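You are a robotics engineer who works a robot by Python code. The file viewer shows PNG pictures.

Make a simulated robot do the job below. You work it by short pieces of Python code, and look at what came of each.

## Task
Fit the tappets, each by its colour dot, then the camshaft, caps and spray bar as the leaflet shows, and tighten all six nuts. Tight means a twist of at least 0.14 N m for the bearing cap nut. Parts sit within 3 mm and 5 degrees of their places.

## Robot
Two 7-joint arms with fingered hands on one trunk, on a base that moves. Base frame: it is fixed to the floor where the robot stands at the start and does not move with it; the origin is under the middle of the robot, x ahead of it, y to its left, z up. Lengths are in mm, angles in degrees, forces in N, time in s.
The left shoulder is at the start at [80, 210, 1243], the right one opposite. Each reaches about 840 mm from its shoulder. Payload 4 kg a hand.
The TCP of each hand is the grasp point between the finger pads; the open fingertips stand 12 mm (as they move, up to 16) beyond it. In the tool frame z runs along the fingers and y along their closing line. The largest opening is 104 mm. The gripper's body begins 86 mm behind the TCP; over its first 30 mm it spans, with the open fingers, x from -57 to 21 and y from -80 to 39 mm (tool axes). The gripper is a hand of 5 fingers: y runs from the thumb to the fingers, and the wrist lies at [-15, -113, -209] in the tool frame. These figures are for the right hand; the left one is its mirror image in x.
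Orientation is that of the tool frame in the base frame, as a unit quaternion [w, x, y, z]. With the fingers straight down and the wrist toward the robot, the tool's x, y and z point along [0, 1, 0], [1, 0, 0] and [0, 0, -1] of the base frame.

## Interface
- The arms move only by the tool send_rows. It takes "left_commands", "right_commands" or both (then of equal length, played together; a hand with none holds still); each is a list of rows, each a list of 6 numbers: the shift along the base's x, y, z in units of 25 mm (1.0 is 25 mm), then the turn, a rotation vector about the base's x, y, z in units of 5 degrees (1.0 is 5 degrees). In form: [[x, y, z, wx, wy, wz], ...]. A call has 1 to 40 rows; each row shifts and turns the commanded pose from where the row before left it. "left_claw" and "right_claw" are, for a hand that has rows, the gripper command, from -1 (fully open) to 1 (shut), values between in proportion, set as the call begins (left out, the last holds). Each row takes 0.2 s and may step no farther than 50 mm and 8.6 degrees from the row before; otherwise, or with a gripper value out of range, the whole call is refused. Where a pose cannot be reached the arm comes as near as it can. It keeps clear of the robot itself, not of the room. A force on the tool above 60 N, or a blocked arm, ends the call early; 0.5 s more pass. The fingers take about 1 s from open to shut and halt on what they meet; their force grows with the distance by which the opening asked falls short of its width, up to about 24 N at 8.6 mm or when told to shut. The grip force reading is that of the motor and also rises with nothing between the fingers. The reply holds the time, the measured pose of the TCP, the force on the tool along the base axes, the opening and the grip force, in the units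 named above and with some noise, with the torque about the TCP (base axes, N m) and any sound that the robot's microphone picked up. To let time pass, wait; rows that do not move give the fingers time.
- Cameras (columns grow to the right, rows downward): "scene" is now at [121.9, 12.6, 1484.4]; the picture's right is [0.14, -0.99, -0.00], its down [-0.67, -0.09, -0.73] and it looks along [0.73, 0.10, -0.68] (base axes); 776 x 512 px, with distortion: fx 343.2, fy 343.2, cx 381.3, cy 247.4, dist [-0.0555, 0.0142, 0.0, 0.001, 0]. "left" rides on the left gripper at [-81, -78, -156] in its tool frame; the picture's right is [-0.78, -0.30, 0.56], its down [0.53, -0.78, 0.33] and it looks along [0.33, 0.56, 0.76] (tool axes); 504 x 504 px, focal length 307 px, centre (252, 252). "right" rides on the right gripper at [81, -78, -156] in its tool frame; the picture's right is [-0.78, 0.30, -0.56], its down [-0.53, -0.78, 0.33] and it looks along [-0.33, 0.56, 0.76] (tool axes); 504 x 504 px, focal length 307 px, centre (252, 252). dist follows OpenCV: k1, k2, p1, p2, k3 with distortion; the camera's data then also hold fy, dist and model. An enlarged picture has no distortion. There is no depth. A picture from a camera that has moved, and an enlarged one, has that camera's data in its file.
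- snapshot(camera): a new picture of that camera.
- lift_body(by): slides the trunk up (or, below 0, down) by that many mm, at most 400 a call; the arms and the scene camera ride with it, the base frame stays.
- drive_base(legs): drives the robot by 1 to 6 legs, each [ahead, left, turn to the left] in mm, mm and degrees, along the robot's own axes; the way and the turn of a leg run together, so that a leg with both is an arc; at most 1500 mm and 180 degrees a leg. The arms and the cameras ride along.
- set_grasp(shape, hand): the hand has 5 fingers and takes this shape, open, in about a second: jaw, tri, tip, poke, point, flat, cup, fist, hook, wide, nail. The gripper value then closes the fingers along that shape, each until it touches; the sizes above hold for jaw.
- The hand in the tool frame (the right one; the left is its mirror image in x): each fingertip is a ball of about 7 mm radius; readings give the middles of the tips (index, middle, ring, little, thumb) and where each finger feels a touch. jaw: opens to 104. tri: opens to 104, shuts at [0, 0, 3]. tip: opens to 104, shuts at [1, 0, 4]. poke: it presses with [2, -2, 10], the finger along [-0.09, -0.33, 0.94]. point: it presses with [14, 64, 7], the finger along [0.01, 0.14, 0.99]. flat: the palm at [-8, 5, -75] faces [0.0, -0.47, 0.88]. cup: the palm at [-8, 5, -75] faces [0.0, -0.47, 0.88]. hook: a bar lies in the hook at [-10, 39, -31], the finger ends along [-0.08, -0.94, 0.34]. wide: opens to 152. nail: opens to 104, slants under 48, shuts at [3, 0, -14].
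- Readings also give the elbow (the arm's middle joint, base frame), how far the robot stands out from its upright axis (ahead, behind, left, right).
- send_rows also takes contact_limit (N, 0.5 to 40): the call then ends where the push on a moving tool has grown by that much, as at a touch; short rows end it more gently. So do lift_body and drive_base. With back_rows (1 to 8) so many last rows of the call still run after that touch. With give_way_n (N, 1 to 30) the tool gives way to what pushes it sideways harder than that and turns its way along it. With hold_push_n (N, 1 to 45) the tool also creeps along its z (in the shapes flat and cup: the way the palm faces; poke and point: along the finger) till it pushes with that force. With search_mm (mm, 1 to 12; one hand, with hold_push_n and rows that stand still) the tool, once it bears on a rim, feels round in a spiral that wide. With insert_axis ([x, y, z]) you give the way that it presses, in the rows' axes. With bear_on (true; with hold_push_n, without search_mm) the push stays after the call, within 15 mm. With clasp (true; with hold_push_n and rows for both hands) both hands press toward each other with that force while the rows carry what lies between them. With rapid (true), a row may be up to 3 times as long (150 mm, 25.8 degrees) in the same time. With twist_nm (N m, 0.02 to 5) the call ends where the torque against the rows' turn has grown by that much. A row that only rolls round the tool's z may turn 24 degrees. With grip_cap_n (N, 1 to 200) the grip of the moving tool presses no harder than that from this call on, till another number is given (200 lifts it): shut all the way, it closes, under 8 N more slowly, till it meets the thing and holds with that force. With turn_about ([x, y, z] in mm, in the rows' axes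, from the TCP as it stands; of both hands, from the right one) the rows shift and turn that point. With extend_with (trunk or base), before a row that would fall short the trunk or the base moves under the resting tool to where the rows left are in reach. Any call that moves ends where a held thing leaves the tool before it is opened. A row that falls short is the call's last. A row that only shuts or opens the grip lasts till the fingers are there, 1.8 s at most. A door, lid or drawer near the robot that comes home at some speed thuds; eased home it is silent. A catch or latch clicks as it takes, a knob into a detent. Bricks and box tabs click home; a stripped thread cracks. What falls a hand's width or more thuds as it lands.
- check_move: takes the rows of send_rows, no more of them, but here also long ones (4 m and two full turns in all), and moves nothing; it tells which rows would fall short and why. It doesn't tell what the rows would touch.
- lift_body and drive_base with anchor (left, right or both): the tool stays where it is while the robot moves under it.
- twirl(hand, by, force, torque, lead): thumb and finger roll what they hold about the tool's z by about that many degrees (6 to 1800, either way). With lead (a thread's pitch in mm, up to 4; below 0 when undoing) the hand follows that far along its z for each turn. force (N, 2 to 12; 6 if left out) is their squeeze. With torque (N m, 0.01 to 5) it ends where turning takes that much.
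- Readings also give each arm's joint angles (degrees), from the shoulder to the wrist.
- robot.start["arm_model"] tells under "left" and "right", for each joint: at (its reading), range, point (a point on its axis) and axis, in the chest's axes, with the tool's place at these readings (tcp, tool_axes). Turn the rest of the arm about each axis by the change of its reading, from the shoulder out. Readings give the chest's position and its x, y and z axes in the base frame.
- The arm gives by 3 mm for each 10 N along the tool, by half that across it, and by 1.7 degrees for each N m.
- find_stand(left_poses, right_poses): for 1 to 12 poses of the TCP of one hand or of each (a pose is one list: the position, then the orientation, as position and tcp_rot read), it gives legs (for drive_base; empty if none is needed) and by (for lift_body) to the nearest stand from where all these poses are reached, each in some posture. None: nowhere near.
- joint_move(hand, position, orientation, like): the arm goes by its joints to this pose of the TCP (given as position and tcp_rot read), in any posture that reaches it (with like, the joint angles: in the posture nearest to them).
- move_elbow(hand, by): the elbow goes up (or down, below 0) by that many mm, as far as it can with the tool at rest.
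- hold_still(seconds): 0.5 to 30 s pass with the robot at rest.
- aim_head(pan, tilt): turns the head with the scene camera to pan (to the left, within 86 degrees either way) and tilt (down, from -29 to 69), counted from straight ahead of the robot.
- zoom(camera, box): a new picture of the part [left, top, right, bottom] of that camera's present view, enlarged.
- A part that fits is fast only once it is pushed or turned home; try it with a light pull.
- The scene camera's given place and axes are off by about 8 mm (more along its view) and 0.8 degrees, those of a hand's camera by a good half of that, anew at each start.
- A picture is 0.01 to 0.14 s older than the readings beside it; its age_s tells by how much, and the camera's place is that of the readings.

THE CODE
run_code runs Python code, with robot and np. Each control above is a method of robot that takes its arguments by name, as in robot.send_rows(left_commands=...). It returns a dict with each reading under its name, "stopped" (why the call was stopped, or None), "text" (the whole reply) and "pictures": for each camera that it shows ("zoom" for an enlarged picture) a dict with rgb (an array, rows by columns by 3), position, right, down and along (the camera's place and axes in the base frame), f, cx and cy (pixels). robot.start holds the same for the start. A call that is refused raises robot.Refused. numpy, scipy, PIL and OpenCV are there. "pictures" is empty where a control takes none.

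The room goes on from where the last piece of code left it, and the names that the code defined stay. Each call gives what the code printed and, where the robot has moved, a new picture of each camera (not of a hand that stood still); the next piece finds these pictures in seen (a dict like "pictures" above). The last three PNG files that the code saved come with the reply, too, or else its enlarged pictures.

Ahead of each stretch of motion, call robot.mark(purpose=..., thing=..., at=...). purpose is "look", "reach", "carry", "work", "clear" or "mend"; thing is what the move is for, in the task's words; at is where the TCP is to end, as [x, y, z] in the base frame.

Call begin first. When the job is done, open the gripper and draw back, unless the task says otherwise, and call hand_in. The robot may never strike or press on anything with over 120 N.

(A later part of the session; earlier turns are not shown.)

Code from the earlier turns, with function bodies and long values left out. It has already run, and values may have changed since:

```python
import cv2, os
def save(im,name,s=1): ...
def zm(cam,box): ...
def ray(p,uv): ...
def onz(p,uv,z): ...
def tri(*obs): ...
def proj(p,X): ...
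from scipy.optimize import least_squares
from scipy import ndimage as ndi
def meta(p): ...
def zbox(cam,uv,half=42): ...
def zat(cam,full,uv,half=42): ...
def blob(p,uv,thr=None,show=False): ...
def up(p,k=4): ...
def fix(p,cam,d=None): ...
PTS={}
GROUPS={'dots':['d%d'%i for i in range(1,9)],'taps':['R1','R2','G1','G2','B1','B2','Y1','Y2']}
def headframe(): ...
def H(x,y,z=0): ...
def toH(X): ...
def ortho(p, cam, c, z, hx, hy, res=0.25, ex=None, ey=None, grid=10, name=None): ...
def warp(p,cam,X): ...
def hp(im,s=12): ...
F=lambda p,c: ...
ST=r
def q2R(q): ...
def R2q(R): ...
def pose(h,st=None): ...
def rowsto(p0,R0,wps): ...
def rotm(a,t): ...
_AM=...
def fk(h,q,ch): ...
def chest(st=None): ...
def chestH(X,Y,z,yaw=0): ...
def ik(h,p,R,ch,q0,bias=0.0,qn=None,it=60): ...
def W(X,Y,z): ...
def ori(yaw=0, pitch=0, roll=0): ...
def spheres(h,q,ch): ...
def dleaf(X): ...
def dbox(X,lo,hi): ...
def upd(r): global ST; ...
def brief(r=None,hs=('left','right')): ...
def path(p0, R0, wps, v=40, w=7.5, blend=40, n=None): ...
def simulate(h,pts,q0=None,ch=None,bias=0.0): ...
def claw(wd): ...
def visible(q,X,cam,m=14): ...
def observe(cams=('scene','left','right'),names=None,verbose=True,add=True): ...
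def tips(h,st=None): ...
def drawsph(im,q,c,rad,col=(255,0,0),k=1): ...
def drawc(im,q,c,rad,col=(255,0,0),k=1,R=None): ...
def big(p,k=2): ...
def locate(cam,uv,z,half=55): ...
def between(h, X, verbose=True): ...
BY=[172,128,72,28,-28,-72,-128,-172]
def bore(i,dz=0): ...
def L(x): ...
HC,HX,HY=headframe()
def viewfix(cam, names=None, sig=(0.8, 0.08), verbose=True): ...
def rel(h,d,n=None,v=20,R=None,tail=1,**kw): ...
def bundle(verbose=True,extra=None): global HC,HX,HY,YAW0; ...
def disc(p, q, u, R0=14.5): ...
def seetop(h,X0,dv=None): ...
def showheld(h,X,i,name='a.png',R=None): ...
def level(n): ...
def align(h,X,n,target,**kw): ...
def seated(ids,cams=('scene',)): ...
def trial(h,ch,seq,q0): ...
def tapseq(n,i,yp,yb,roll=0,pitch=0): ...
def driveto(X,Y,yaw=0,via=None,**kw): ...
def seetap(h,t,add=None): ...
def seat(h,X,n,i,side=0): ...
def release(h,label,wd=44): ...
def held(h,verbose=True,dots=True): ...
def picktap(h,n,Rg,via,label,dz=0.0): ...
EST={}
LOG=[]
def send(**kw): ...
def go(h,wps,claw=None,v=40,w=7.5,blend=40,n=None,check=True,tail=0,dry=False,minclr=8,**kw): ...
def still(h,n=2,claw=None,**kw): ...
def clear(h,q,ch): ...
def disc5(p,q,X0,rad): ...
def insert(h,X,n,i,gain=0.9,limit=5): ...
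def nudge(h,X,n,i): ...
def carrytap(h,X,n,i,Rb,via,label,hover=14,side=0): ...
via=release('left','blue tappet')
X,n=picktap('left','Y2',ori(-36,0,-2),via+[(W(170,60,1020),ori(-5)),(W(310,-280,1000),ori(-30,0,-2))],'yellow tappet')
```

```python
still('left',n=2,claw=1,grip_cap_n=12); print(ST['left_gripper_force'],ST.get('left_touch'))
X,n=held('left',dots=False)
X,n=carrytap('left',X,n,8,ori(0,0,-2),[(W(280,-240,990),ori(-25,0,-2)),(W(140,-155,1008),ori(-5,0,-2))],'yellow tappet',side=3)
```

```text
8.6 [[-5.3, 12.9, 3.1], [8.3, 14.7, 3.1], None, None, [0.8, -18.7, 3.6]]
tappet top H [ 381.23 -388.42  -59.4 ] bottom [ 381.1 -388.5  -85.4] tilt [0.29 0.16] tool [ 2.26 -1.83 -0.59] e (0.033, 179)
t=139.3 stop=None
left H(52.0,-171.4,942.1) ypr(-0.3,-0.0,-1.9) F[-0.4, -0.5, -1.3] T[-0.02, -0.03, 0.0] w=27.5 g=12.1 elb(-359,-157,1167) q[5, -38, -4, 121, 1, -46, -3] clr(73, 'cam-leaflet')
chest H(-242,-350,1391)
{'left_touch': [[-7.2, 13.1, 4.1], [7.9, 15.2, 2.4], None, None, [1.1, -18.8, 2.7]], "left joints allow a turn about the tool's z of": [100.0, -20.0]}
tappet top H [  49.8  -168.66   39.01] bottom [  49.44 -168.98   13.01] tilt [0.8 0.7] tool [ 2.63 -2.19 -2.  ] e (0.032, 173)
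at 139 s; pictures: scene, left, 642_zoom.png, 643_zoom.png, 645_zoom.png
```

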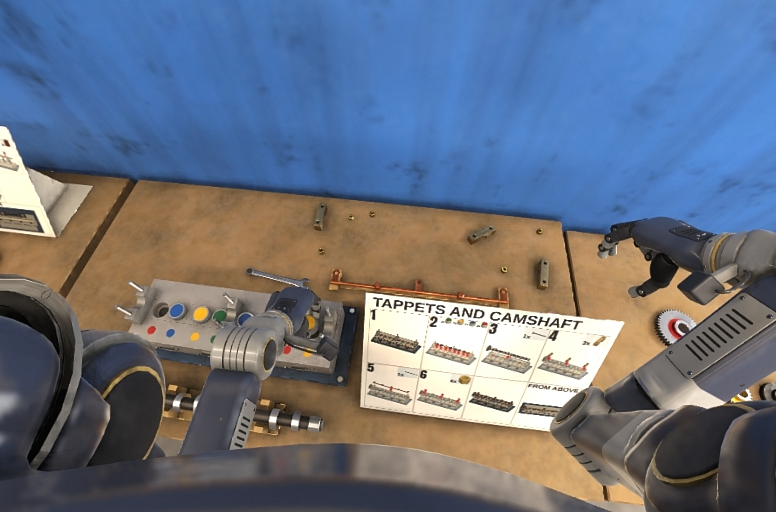

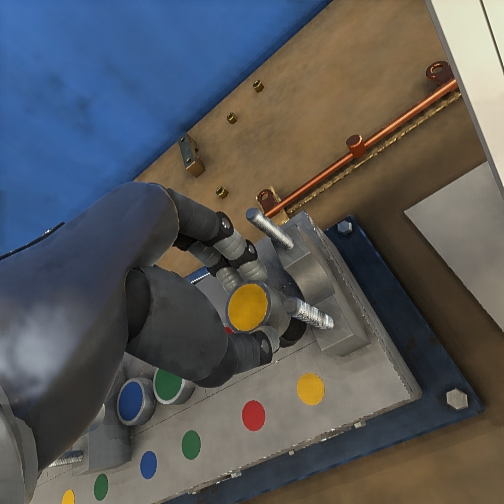

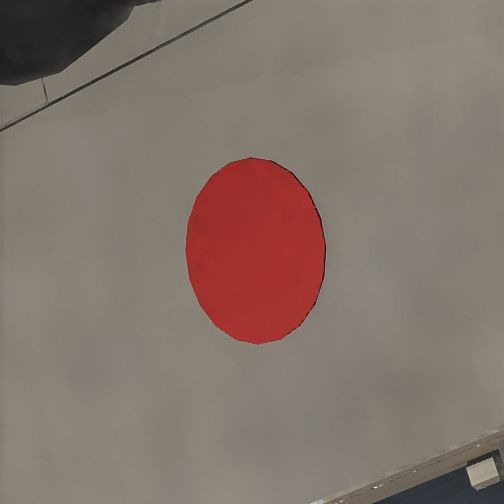

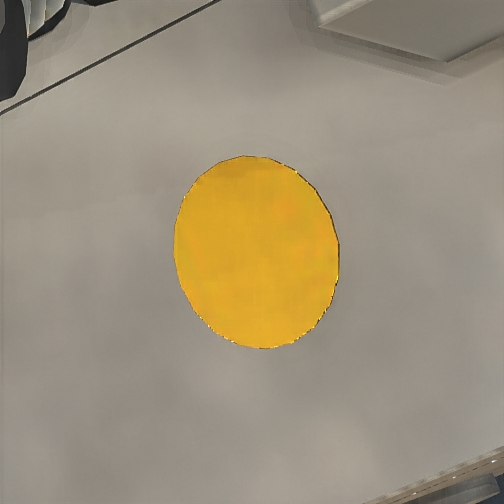

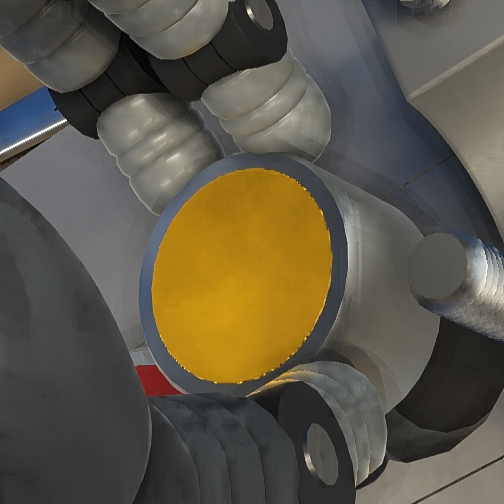

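```python
X,n=seat('left',X,n,8); print(LOG[-3:])
```

```text
tappet top H [  46.68 -170.68   28.52] bottom [  46.62 -170.59    2.52] tilt [ 0.12 -0.21] tool [ 3.17 -0.82 -1.7 ] e (0.032, 156)
t=142.8 stop=stopped in row 8 (left hand): the force on the tool changed by as much as was asked; the commanded pose now lies on the row's line, as far along as the tool got
left H(47.2,-176.0,917.7) ypr(-0.4,1.0,-1.1) F[1.9, 0.0, 0.3] T[-0.03, 0.0, -0.04] w=28.7 g=12.3 elb(-367,-160,1173) q[6, -40, -6, 116, -2, -39, -2] clr(55, 'palm-head')
chest H(-241,-351,1391)
{'left_touch': [[-7.1, 13.1, 3.1], [7.8, 16.2, 3.5], None, None, [1.2, -19.3, 2.2]], "left joints allow a turn about the tool's z of": [140.0, -10.0], 'stopped in row 8 (left hand)': "the force on the tool changed by as much as was asked; the commanded pose now lies on the row's line, as far along as the tool got"}
tappet top H [  45.24 -172.15   13.35] bottom [  45.36 -172.36  -12.65] tilt [-0.27  0.48] tool [ 3.84 -1.98 -0.76] e (0.036, 114)
[('left', array([0., 0., 0.]), array([-0.2, -0.1, -0.3])), ('left', array([-321.9,  236.9,   99.2]), array([ 4.1, -0.3, -2.4])), ('left', array([ -1.7,  -3.3, -10.8]), array([-0.7,  0.8, -0.7]))]
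at 143 s; pictures: scene, left, 661_zoom.png, 662_zoom.png, 664_zoom.png
```

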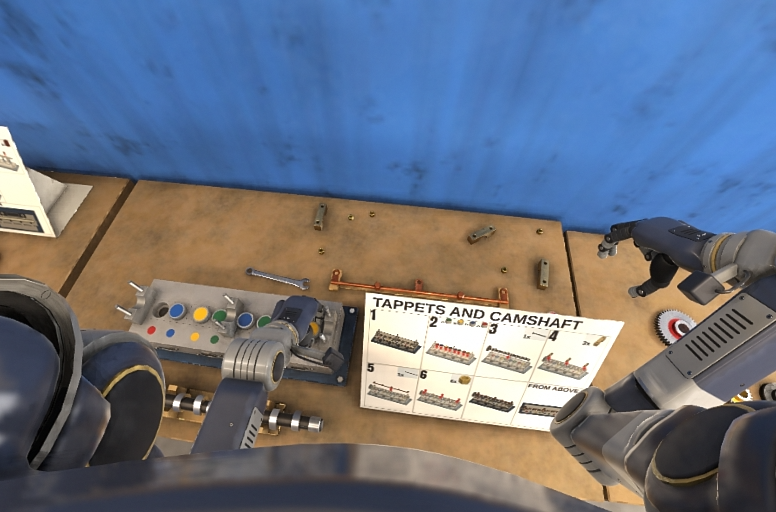

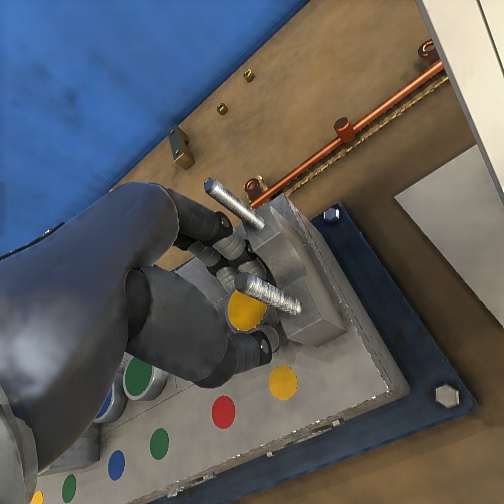

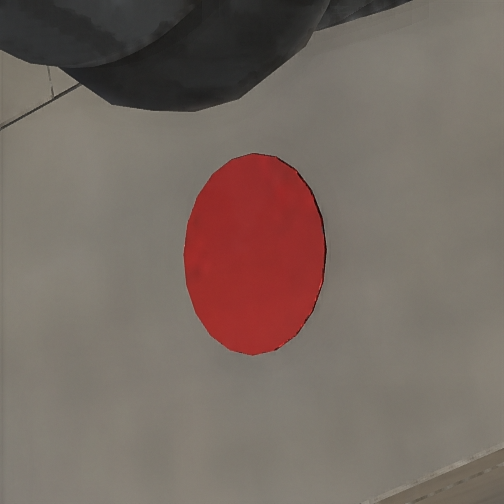

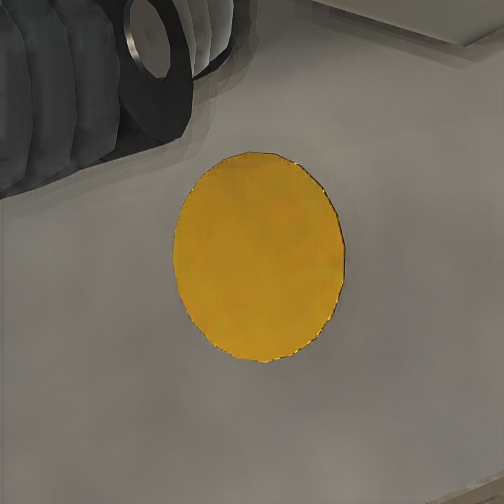

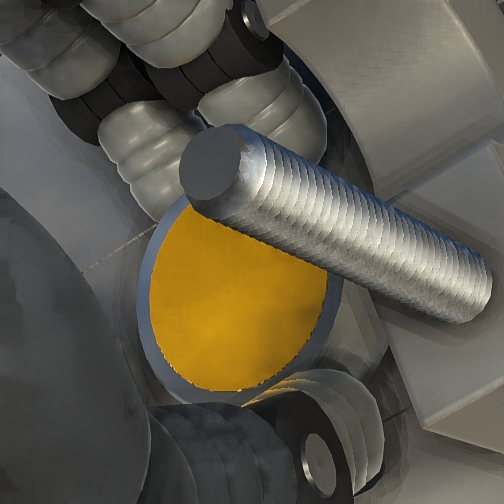

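```python
via=release('left','yellow tappet'); EST['left']=pose('left')[0]
go('left',[via[0],(via[1][0]+10*HY,via[1][1]),(W(150,-110,1085),ori(0))],claw=claw(60),blend=25)
brief(); seated([2,3,4,5,6,7,8])
t=PTS['R2'].copy()
for yw in (80,95,110):
  for roll in (3,):
    Rg=ori(yw,0,roll)
    go('right',[(W(190,-730,1080),ori(yw-10,0,roll)),(t+[0,0,95],Rg),(t,Rg)],dry=True)
```

```text
t=147.1 stop=None
left H(150.6,-110.6,1085.8) ypr(0.2,-0.2,0.1) F[-0.9, -0.7, 0.7] T[0.0, -0.03, -0.01] w=60.4 g=0.1 elb(-177,-144,1089) q[8, 0, 5, 128, 7, -93, -10] clr(154, 'cam-leaflet')
right H(136.9,-688.9,1134.1) ypr(22.5,-0.2,-0.5) F[0.6, -0.1, 0.4] T[0.02, 0.03, 0.0] w=55.9 g=0.1 elb(-100,-625,1103) q[45, 21, -3, 118, 38, -115, -41] clr(79, 'thumb-leaflet')
chest H(-241,-351,1391)
{"left joints allow a turn about the tool's z of": [230.0, -60.0]}
scene T5(-0.0,-0.4) T6(-0.7,0.3) T7(-0.9,-0.3) T8(-0.9,-0.1)
14 every row is in reach (array([  55.,   31.,  -35.,   45.,   52.,  -90., -114.]), np.float64(2.7), (5, 'fore-leaflet', 13))
16 every row is in reach (array([  54.,   39.,  -50.,   38.,   61.,  -91., -123.]), np.float64(3.0), (9, 'fore-leaflet', 15))
18 every row is in reach (array([  49.,   45.,  -62.,   32.,   70.,  -91., -134.]), np.float64(3.2), (14, 'fore-leaflet', 17))
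at 147 s; pictures: scene, left, 674_zoom.png, 675_zoom.png, 676_zoom.png
```

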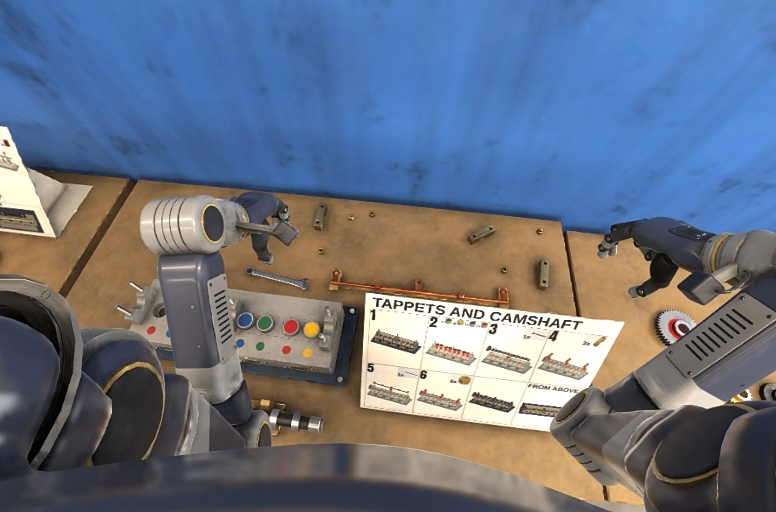

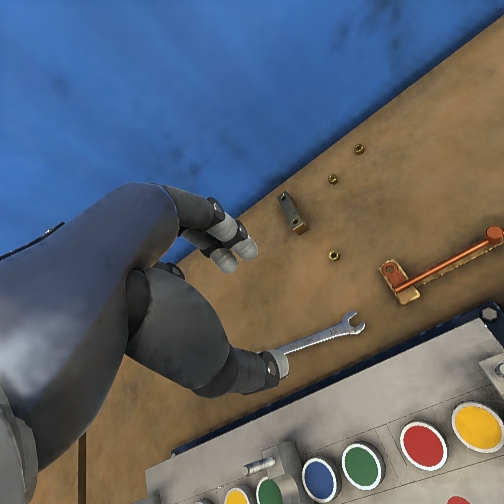

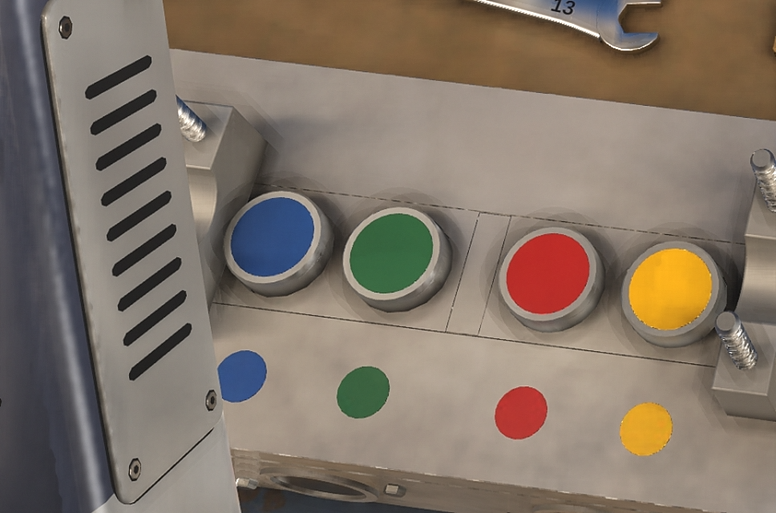

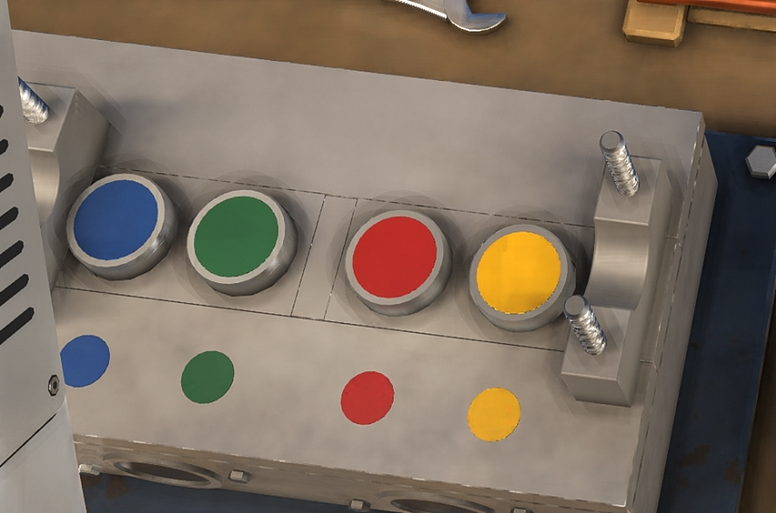

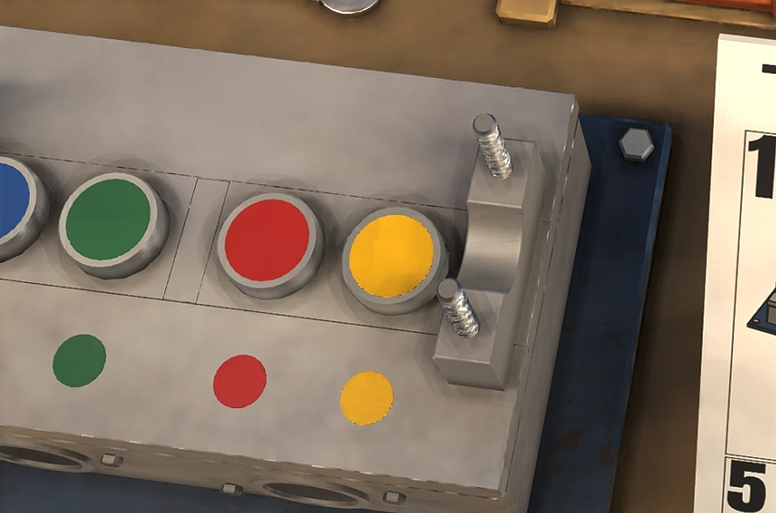

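```python
def swivel(h,p,R,ch,q0,step=4,n=25):
    q,e=ik(h,p,R,ch,q0); out=[]; rng=_AM[h]['rng']
    for sgn in (1,-1):
        qq=q.copy(); prev=None
        for k in range(n):
            pc,Rc,P,A=fk(h,qq,ch); J=np.concatenate([np.cross(A,pc-P).T/200,A.T]); v=np.linalg.svd(J)[2][-1]
            if prev is None: v=v*sgn*np.sign(v[2])
            elif v@prev<0: v=-v
            prev=v; qq,e=ik(h,p,R,ch,qq+v*step*2)
            if e>1 or (qq<=rng[:,0]+1.5).any() or (qq>=rng[:,1]-1.5).any(): break
            el=fk(h,qq,ch)[2][3]; out.append((sgn*(k+1),clear(h,qq,ch),np.append(toH(el)[:2],el[2]).round().tolist(),qq.round().tolist()))
    return sorted(out)
for yw in (75,90):
    print(yw)
    for o in swivel('right',t,ori(yw,0,3),chest(),[54,39,-50,38,61,-91,-123])[::3]: print(o)
```

```text
75
(-19, (38, 'cam-leaflet'), [-28.0, -811.0, 1293.0], [59.0, 68.0, -141.0, 48.0, 160.0, -51.0, -122.0])
(-16, (38, 'cam-leaflet'), [-56.0, -814.0, 1268.0], [63.0, 64.0, -129.0, 48.0, 142.0, -54.0, -115.0])
(-13, (38, 'cam-leaflet'), [-82.0, -808.0, 1239.0], [67.0, 58.0, -116.0, 48.0, 124.0, -59.0, -109.0])
(-10, (38, 'cam-leaflet'), [-102.0, -792.0, 1208.0], [70.0, 52.0, -102.0, 48.0, 107.0, -65.0, -106.0])
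(-7, (38, 'cam-leaflet'), [-114.0, -767.0, 1177.0], [71.0, 45.0, -87.0, 48.0, 91.0, -71.0, -105.0])
(-4, (35, 'fore-leaflet'), [-117.0, -737.0, 1151.0], [69.0, 38.0, -71.0, 48.0, 77.0, -78.0, -105.0])
(-1, (22, 'fore-leaflet'), [-111.0, -707.0, 1132.0], [64.0, 33.0, -53.0, 48.0, 63.0, -84.0, -108.0])
(3, (2, 'fore-leaflet'), [-96.0, -670.0, 1118.0], [54.0, 29.0, -29.0, 48.0, 48.0, -89.0, -111.0])
(6, (-12, 'fore-leaflet'), [-82.0, -647.0, 1114.0], [44.0, 27.0, -10.0, 48.0, 37.0, -93.0, -115.0])
(9, (-24, 'fore-leaflet'), [-65.0, -626.0, 1114.0], [35.0, 27.0, 9.0, 48.0, 27.0, -95.0, -119.0])
(12, (-36, 'fore-leaflet'), [-45.0, -607.0, 1118.0], [25.0, 28.0, 28.0, 48.0, 16.0, -97.0, -123.0])
(15, (-45, 'fore-leaflet'), [-21.0, -591.0, 1127.0], [17.0, 31.0, 46.0, 48.0, 5.0, -98.0, -128.0])
(18, (-35, 'fore-leaflet'), [6.0, -577.0, 1142.0], [11.0, 36.0, 63.0, 48.0, -9.0, -97.0, -134.0])
(21, (-17, 'fore-leaflet'), [35.0, -570.0, 1164.0], [8.0, 42.0, 80.0, 48.0, -24.0, -96.0, -140.0])
(24, (3, 'fore-leaflet'), [63.0, -573.0, 1193.0], [8.0, 49.0, 95.0, 48.0, -39.0, -92.0, -145.0])
90
(-18, (64, 'cam-leaflet'), [-1.0, -793.0, 1288.0], [52.0, 67.0, -142.0, 40.0, 159.0, -61.0, -130.0])
(-15, (64, 'cam-leaflet'), [-27.0, -799.0, 1266.0], [57.0, 63.0, -128.0, 40.0, 141.0, -64.0, -125.0])
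(-12, (62, 'fore-leaflet'), [-51.0, -795.0, 1239.0], [60.0, 58.0, -114.0, 40.0, 123.0, -68.0, -120.0])
(-9, (53, 'fore-leaflet'), [-69.0, -783.0, 1211.0], [62.0, 53.0, -99.0, 40.0, 106.0, -73.0, -118.0])
(-6, (40, 'fore-leaflet'), [-81.0, -763.0, 1183.0], [62.0, 47.0, -83.0, 40.0, 90.0, -79.0, -117.0])
(-3, (26, 'fore-leaflet'), [-84.0, -738.0, 1160.0], [60.0, 41.0, -67.0, 40.0, 75.0, -85.0, -118.0])
(1, (6, 'fore-leaflet'), [-78.0, -702.0, 1138.0], [54.0, 36.0, -43.0, 40.0, 57.0, -91.0, -120.0])
(4, (-8, 'fore-leaflet'), [-68.0, -676.0, 1129.0], [47.0, 33.0, -25.0, 40.0, 44.0, -94.0, -123.0])
(7, (-21, 'fore-leaflet'), [-55.0, -653.0, 1125.0], [39.0, 32.0, -6.0, 40.0, 32.0, -97.0, -127.0])
(10, (-31, 'fore-leaflet'), [-38.0, -632.0, 1126.0], [31.0, 32.0, 12.0, 40.0, 19.0, -99.0, -131.0])
(13, (-33, 'fore-leaflet'), [-19.0, -614.0, 1131.0], [24.0, 34.0, 31.0, 40.0, 7.0, -100.0, -135.0])
(16, (-29, 'fore-leaflet'), [3.0, -598.0, 1142.0], [17.0, 37.0, 48.0, 40.0, -7.0, -100.0, -140.0])
(19, (-14, 'fore-leaflet'), [27.0, -587.0, 1159.0], [13.0, 41.0, 66.0, 40.0, -22.0, -99.0, -145.0])
(22, (6, 'fore-leaflet'), [52.0, -583.0, 1181.0], [11.0, 46.0, 82.0, 40.0, -37.0, -96.0, -150.0])
(25, (25, 'fore-leaflet'), [75.0, -587.0, 1209.0], [11.0, 52.0, 98.0, 40.0, -53.0, -92.0, -154.0])
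at 147 s; pictures: none, as the robot has not moved
```

```python
Rg=ori(88,0,3)
robot.mark(purpose='reach',thing='red tappet',at=L(t))
go('right',[(W(185,-735,1090),ori(60,0,2)),(W(165,-712,990),Rg)],claw=claw(52))
brief(hs=['right'])
upd(robot.move_elbow(hand='right',by=75)); brief(hs=['right'])
go('right',[(t+[0,0,95],Rg),(t,Rg)],dry=True)
```

```text
t=149.7 stop=None
right H(165.5,-713.2,989.3) ypr(88.0,0.2,3.1) F[-0.3, 1.2, 0.1] T[0.0, 0.0, 0.0] w=51.3 g=0.0 elb(-90,-725,1150) q[62, 39, -44, 66, 62, -109, -101] clr(62, 'fore-leaflet')
chest H(-241,-352,1392)
{"right joints allow a turn about the tool's z of": [190.0, -100.0]}
t=151.2 stop=None
right H(166.0,-713.1,989.4) ypr(87.8,0.2,3.2) F[-0.2, 0.1, 0.2] T[-0.02, 0.04, 0.01] w=51.3 g=0.0 elb(-110,-803,1223) q[73, 56, -82, 66, 92, -91, -97] clr(71, 'palm-leaflet')
chest H(-241,-352,1393)
6 every row is in reach (array([  63.,   46.,  -83.,   41.,   90.,  -78., -115.]), np.float64(0.0), (42, 'fore-leaflet', 5))
at 151 s; pictures: scene, right
```

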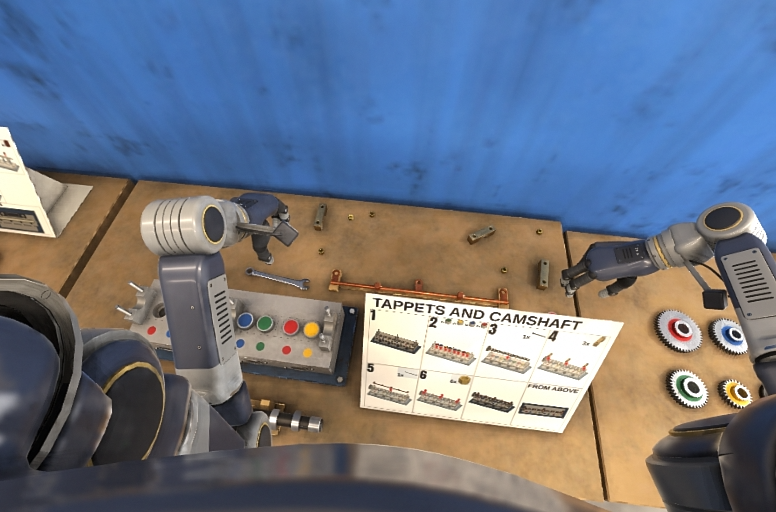

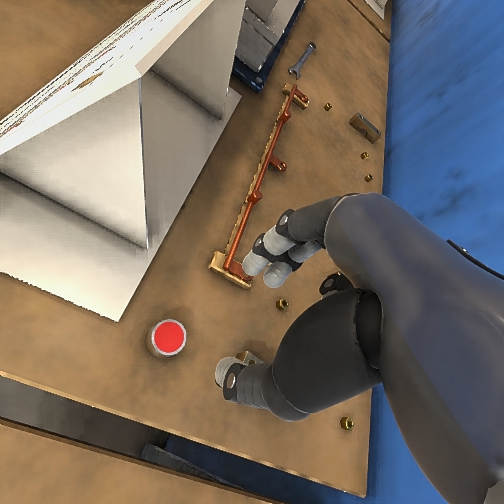

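```python
EST['right']=pose('right')[0]
STRUT=seen['right']
rc=fix(STRUT,'right'); print('strut foot',toH(onz(rc,(147,248),821)),toH(onz(rc,(221,117),821)),'corner',toH(onz(rc,(117,321),821)))
X,n=picktap('right','R2',Rg,[],'red tappet')
```

```text
strut foot [ 101.2  -622.8   -84.01] [  99.96 -363.34  -84.01] corner [ 110.69 -706.7   -84.01]
seen at [ 158.35 -708.03] r 14.4 e 0.02 tool [-0.46 -3.42 41.9 ]
seen at [ 159.57 -707.89] r 14.5 e 0.028 tool [-2.16 -1.21  1.94]
t=156.7 stop=None
right H(157.4,-706.2,847.3) ypr(88.4,-0.1,3.3) F[-1.0, -1.1, 1.2] T[0.02, -0.01, -0.01] w=29.1 g=8.7 elb(-87,-760,1183) q[64, 46, -84, 42, 90, -78, -115] clr(41, 'fore-leaflet')
chest H(-241,-350,1392)
{'left_mean force': [0.2, -0.08, 0.19], 'right_mean force': [0.18, 0.03, 0.29], 'right_touch': [[6.9, 15.4, 3.5], [-7.6, 16.5, 4.0], None, None, [0.5, -16.9, 3.6]], "right joints allow a turn about the tool's z of": [70.0, -70.0]}
tappet top H [ 157.9  -705.98  -59.06] bottom [ 158.06 -706.    -85.06] tilt [-0.35  0.03] tool [-0.54  0.26  1.32] e (0.034, 180)
at 157 s; pictures: scene, right, 691_zoom.png, 694_zoom.png, 698_zoom.png
```

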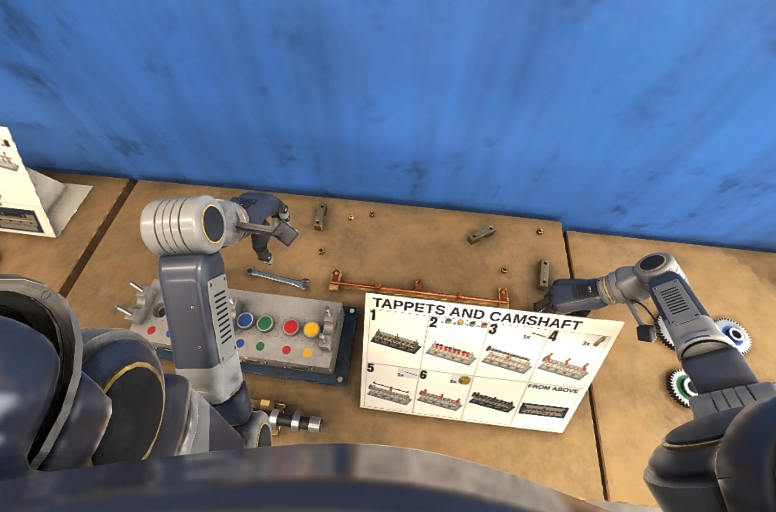

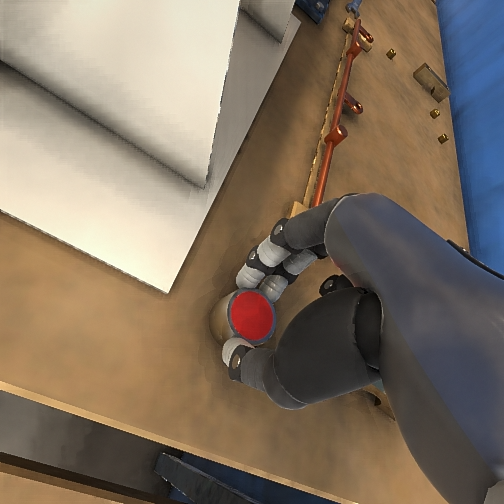

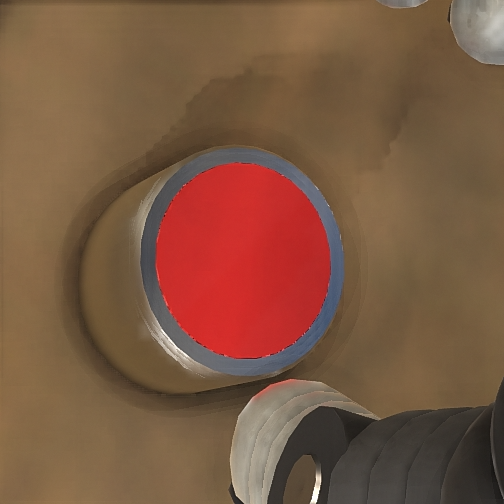

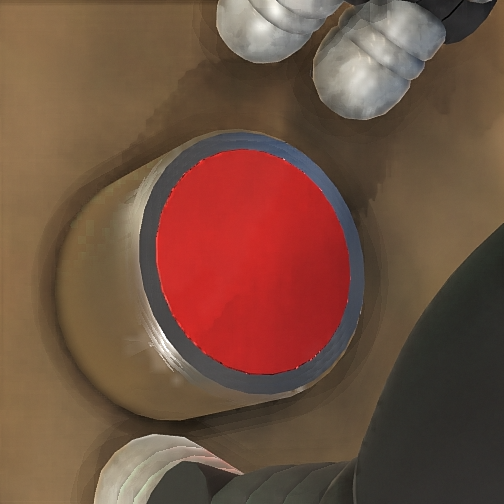

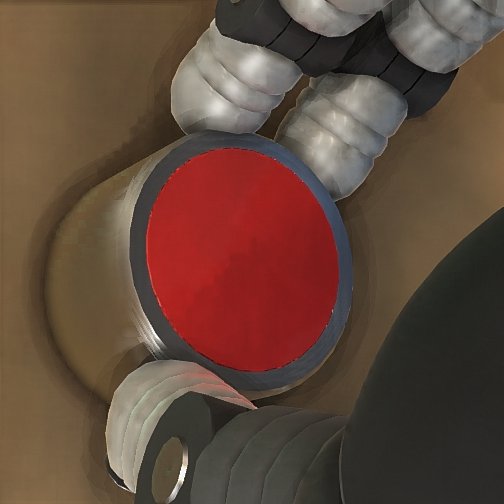

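```python
def go2(wl,wr,cl=None,cr=None,v=40,w=7.5,blend=40,n=None,tail=0,check=True,minclr=8,dry=False,**kw):
    S={h:(EST.get(h,pose(h)[0]),pose(h)[1]) for h in ('left','right')}; Wp={'left':wl,'right':wr}
    n=n or max(len(path(*S[h],Wp[h],v,w,blend)) for h in S)
    P={h:path(*S[h],Wp[h],v,w,blend,n) for h in S}; rows={h+'_commands':rowsto(*S[h],P[h])+[[0.]*6]*tail for h in S}
    if check:
        c=robot.check_move(**rows); sm={h:simulate(h,P[h]) for h in S}
        if dry: print(n,c['text'][:300].split('\n')[0],sm); return
        if 'fall short' in c['text'] or min(s_[2][0] for s_ in sm.values())<minclr: raise RuntimeError((c['text'],sm))
    if cl is not None: kw['left_claw']=cl
    if cr is not None: kw['right_claw']=cr
    return send(**rows,**kw)
robot.mark(purpose='carry',thing='red tappet',at=L(bore(1,12)))
pp,R=pose('right'); OFF=R.inv().apply(X-pp)
go2([(W(130,50,1086),ori(0))],[(pp+[0,0,70],R),(W(180,-715,1030),ori(70,0,3)),(W(170,-690,1152),ori(28,0,3))],blend=30)
brief()
```

```text
t=159.7 stop=None
left H(130.9,52.4,1086.8) ypr(0.2,-0.1,0.2) F[-0.7, -1.1, 0.0] T[-0.03, -0.01, 0.01] w=60.4 g=0.0 elb(-108,-119,1094) q[30, 14, 23, 115, 23, -103, -42] clr(145, 'elbow-head')
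right H(169.8,-689.2,1151.7) ypr(28.3,0.0,2.7) F[0.8, 1.6, -0.5] T[0.0, 0.0, 0.01] w=29.2 g=12.1 elb(-191,-818,1240) q[92, 61, -74, 108, 80, -78, -18] clr(109, 'thumb-leaflet')
chest H(-241,-350,1392)
{'right_touch': [[7.1, 15.2, 3.4], [-7.1, 16.1, 3.8], None, None, [-0.7, -17.2, 2.2]], "left joints allow a turn about the tool's z of": [190.0, -250.0], "right joints allow a turn about the tool's z of": [160.0, -170.0]}
at 160 s; pictures: scene, right, left
```

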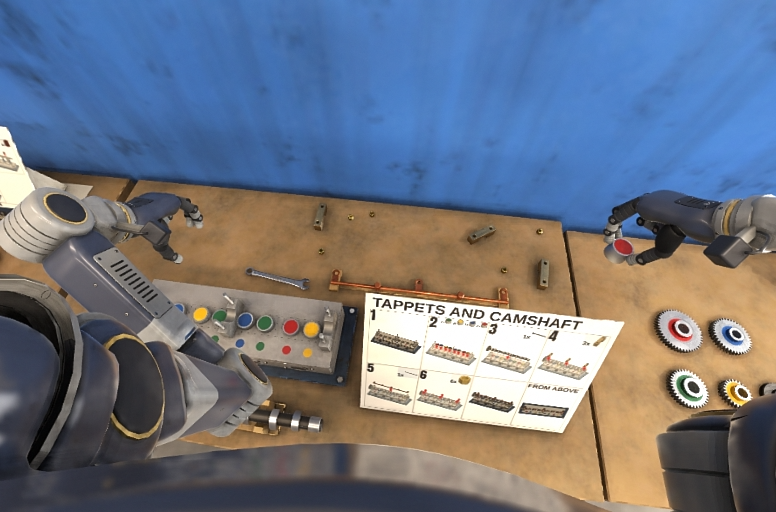

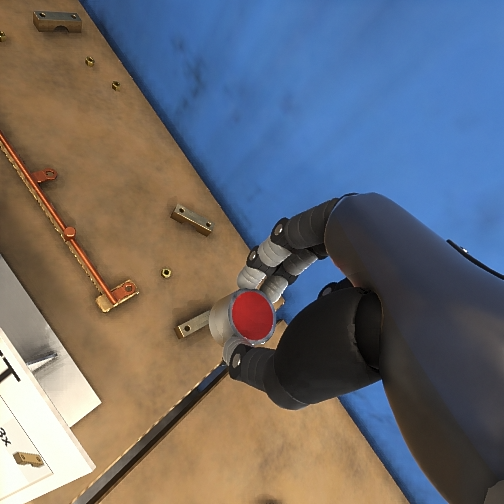

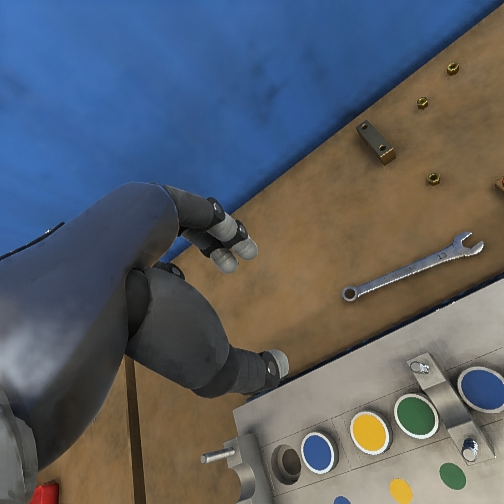

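```python
driveto(-470,40); EST.clear()
upd(robot.aim_head(pan=0,tilt=58)); brief()
observe(('scene','left'),GROUPS['dots'])
K1=zm('scene',[250,265,379,350]); K2=zm('scene',[380,265,509,350])
```

```text
t=163.7 stop=None
left H(-108.9,439.2,1087.6) ypr(1.0,-0.2,0.2) F[0.1, -0.7, 0.0] T[0.01, 0.03, 0.01] w=60.4 g=0.0 elb(-343,262,1097) q[30, 14, 23, 115, 23, -103, -42] clr(311, 'palm-table')
right H(-58.9,-302.6,1152.0) ypr(28.7,0.1,2.9) F[-1.7, 0.6, -0.8] T[-0.01, -0.03, -0.02] w=29.4 g=11.5 elb(-419,-435,1238) q[92, 61, -75, 108, 80, -78, -18] clr(116, 'fing-leaflet')
chest H(-474,30,1390)
{'right_touch': [[6.4, 16.2, 2.4], [-6.7, 16.8, 3.9], None, None, [-1.5, -17.3, 2.6]]}
scene d1(0.0,0.0) d2(0.1,0.1) d3(0.0,0.1) d4(0.1,0.1) d5(0.0,0.0) d6(-0.0,0.1) d7(-0.0,0.1) d8(-0.0,0.1)
left
at 164 s; pictures: scene, right, left, 713_zoom.png, 715_zoom.png, 716_zoom.png
```

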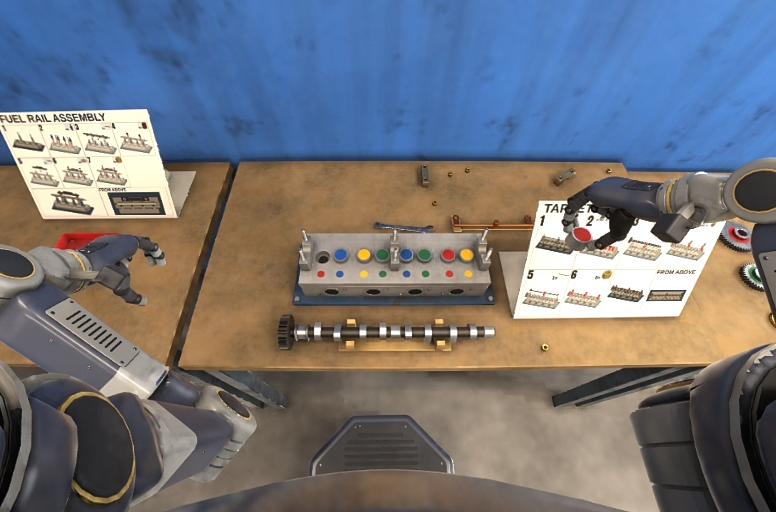

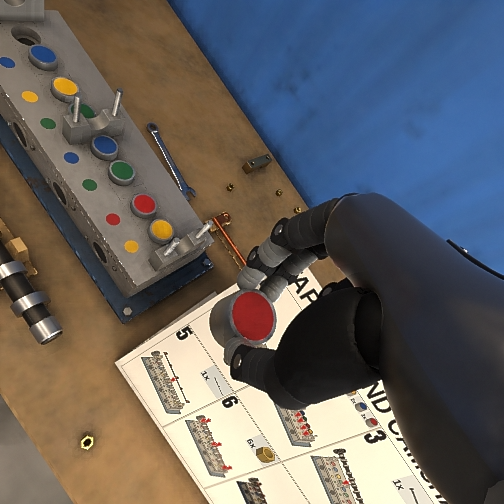

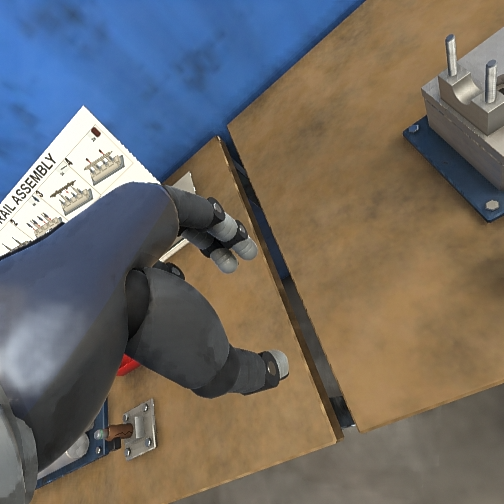

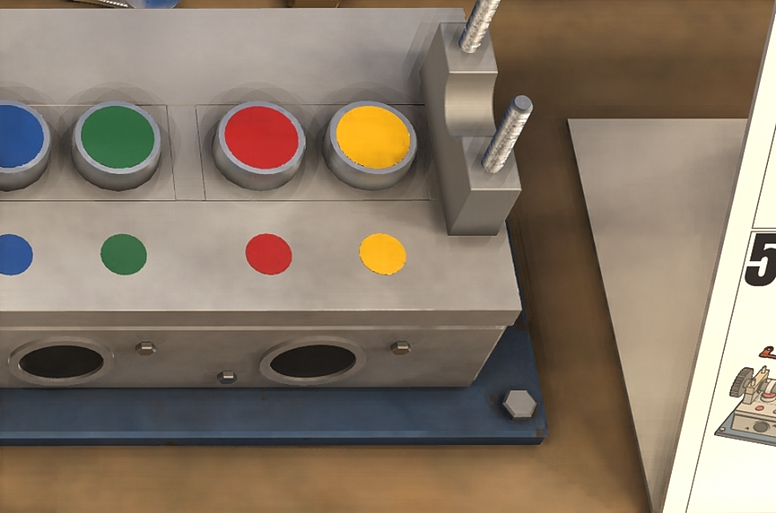

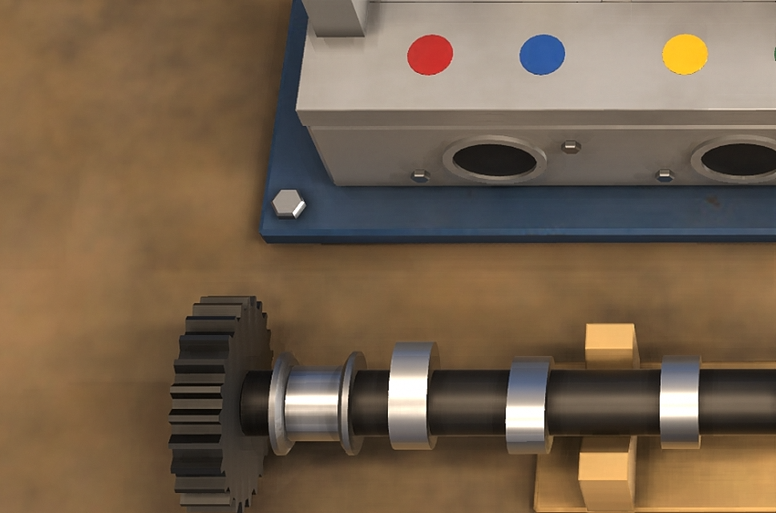

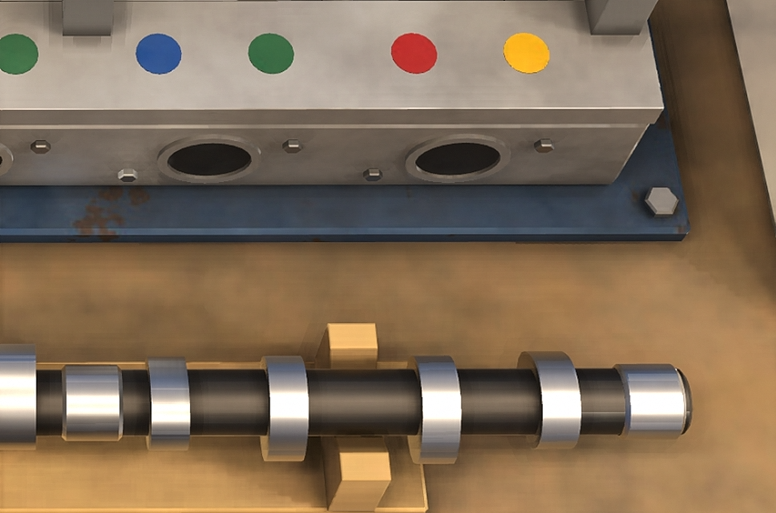

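```python
DVS=viewfix('scene'); DVR=viewfix('right')
K1=zm('scene',[265,285,394,370]); K2=zm('scene',[380,285,509,370]); K3=zm('scene',[285,215,414,300]); K4=zm('scene',[380,215,509,300])
K5=zm('right',[0,225,130,355]); K6=zm('right',[50,75,150,175]); K7=zm('right',[140,195,230,285]); K8=zm('left',[414,20,504,110])
Rb=ori(0,0,3); tgt=H(46,172-3,26+14)-Rb.apply(OFF)
wps=[(W(-60,-100,1090),ori(15,0,3)),(W(20,120,1030),ori(3,0,3)),(tgt+[0,0,55]-9*HY,Rb),(tgt+[0,0,20],Rb),(tgt,Rb)]
go('right',wps,blend=30,tail=1); brief(hs=['right']); X,n=held('right')
```

```text
scene view [ 0.05  0.01 -0.   -0.    0.   -0.01] ['d1', 'd2', 'd3', 'd4', 'd5', 'd6', 'd7', 'd8']
right view [-0.46 -0.2   0.42 -0.06  0.03 -0.01] ['d3', 'd4', 'd5', 'd6', 'd7', 'd8']
t=167.9 stop=None
right H(43.8,169.9,946.0) ypr(-0.1,0.0,2.7) F[0.1, 0.5, -0.2] T[0.01, 0.02, 0.01] w=29.1 g=12.0 elb(-173,-133,1190) q[-15, 49, -70, 55, 10, -66, 79] clr(85, 'palm-head')
chest H(-474,33,1393)
{'right_touch': [[7.0, 15.8, 2.5], [-8.3, 16.8, 3.9], None, None, [-1.2, -17.0, 3.3]], "right joints allow a turn about the tool's z of": [50.0, -110.0]}
tappet top H [ 44.77 168.26  39.44] bottom [ 44.64 168.72  13.44] tilt [ 0.28 -1.01] tool [-1.68  0.92  1.48] e (0.029, 178)
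at 168 s; pictures: scene, right, 748_zoom.png, 749_zoom.png, 751_zoom.png
```

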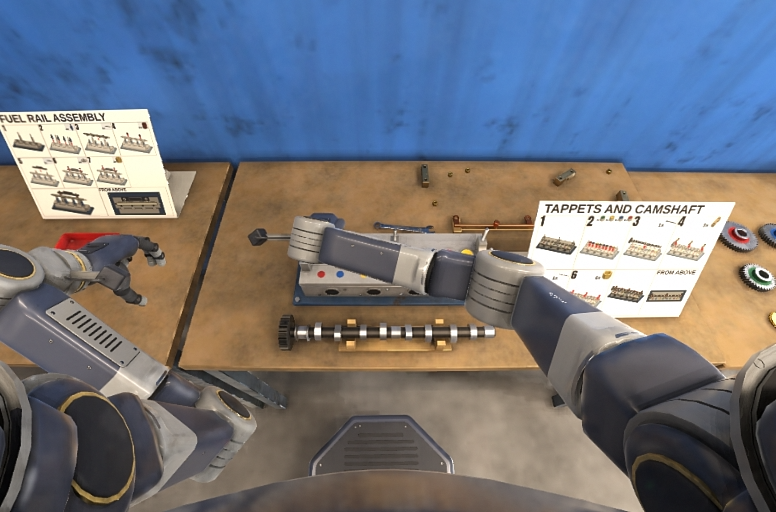

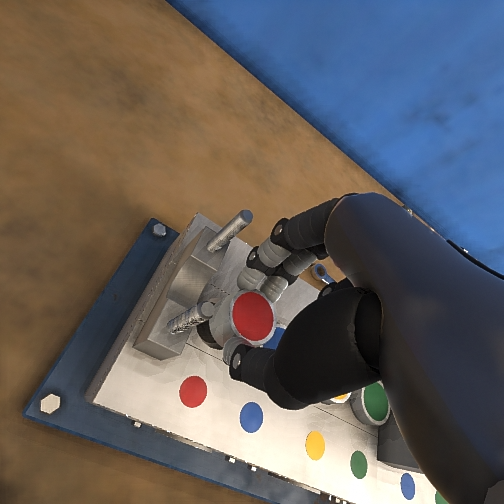

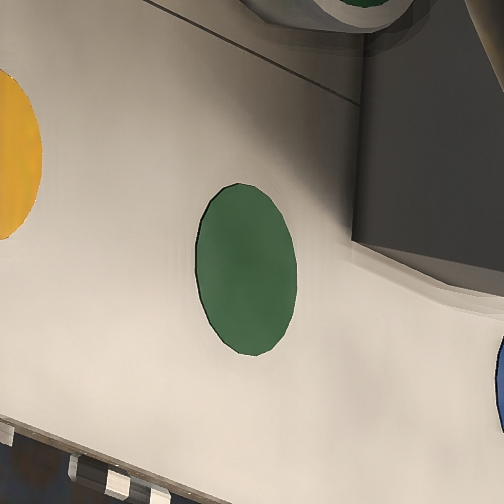

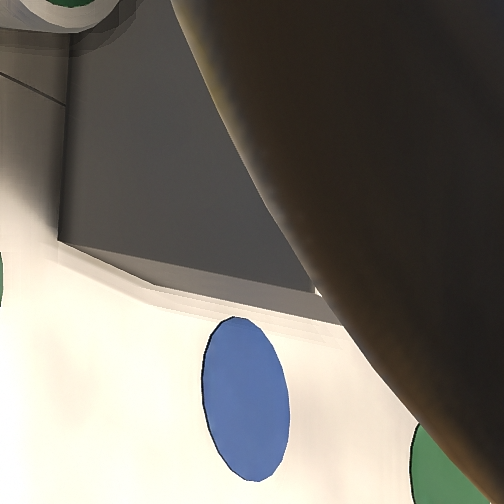

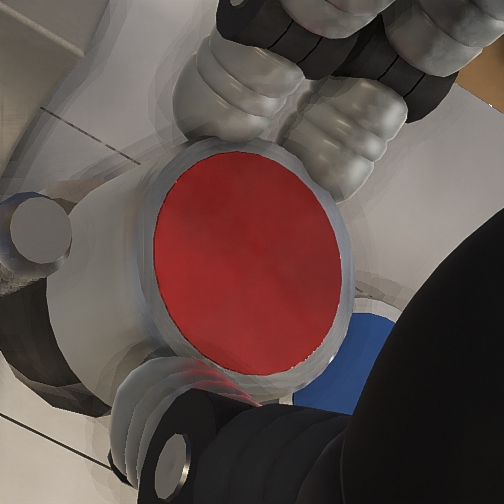

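```python
DV9=viewfix('right'); K9=zm('right',[140,195,300,355])
X,n=seat('right',X,n,1)
```

```text
right view [ 0.29 -0.72  0.39  0.03  0.04 -0.03] ['d1', 'd2', 'd3', 'd4', 'd5']
tappet top H [ 45.23 172.32  30.94] bottom [ 45.06 172.56   4.94] tilt [ 0.37 -0.54] tool [-2.79  0.26  1.85] e (0.033, 172)
t=171.8 stop=stopped in row 9 (right hand): the force on the tool changed by as much as was asked; the commanded pose now lies on the row's line, as far along as the tool got
right H(45.5,173.9,917.1) ypr(-0.0,0.1,2.1) F[-0.3, 0.1, 1.6] T[0.0, 0.01, 0.0] w=29.3 g=11.7 elb(-180,-124,1184) q[-19, 49, -69, 48, 9, -62, 80] clr(57, 'palm-head')
chest H(-475,33,1392)
{'right_touch': [[7.4, 14.6, 3.1], [-8.1, 17.1, 3.9], None, None, [-1.3, -17.4, 3.4]], "right joints allow a turn about the tool's z of": [40.0, -60.0], 'stopped in row 9 (right hand)': "the force on the tool changed by as much as was asked; the commanded pose now lies on the row's line, as far along as the tool got"}
tappet top H [ 45.87 172.36  11.66] bottom [ 45.81 172.44 -14.34] tilt [ 0.13 -0.17] tool [-1.52  0.33  0.38] e (0.033, 122)
at 172 s; pictures: scene, right, 772_zoom.png, 773_zoom.png, 775_zoom.png
```

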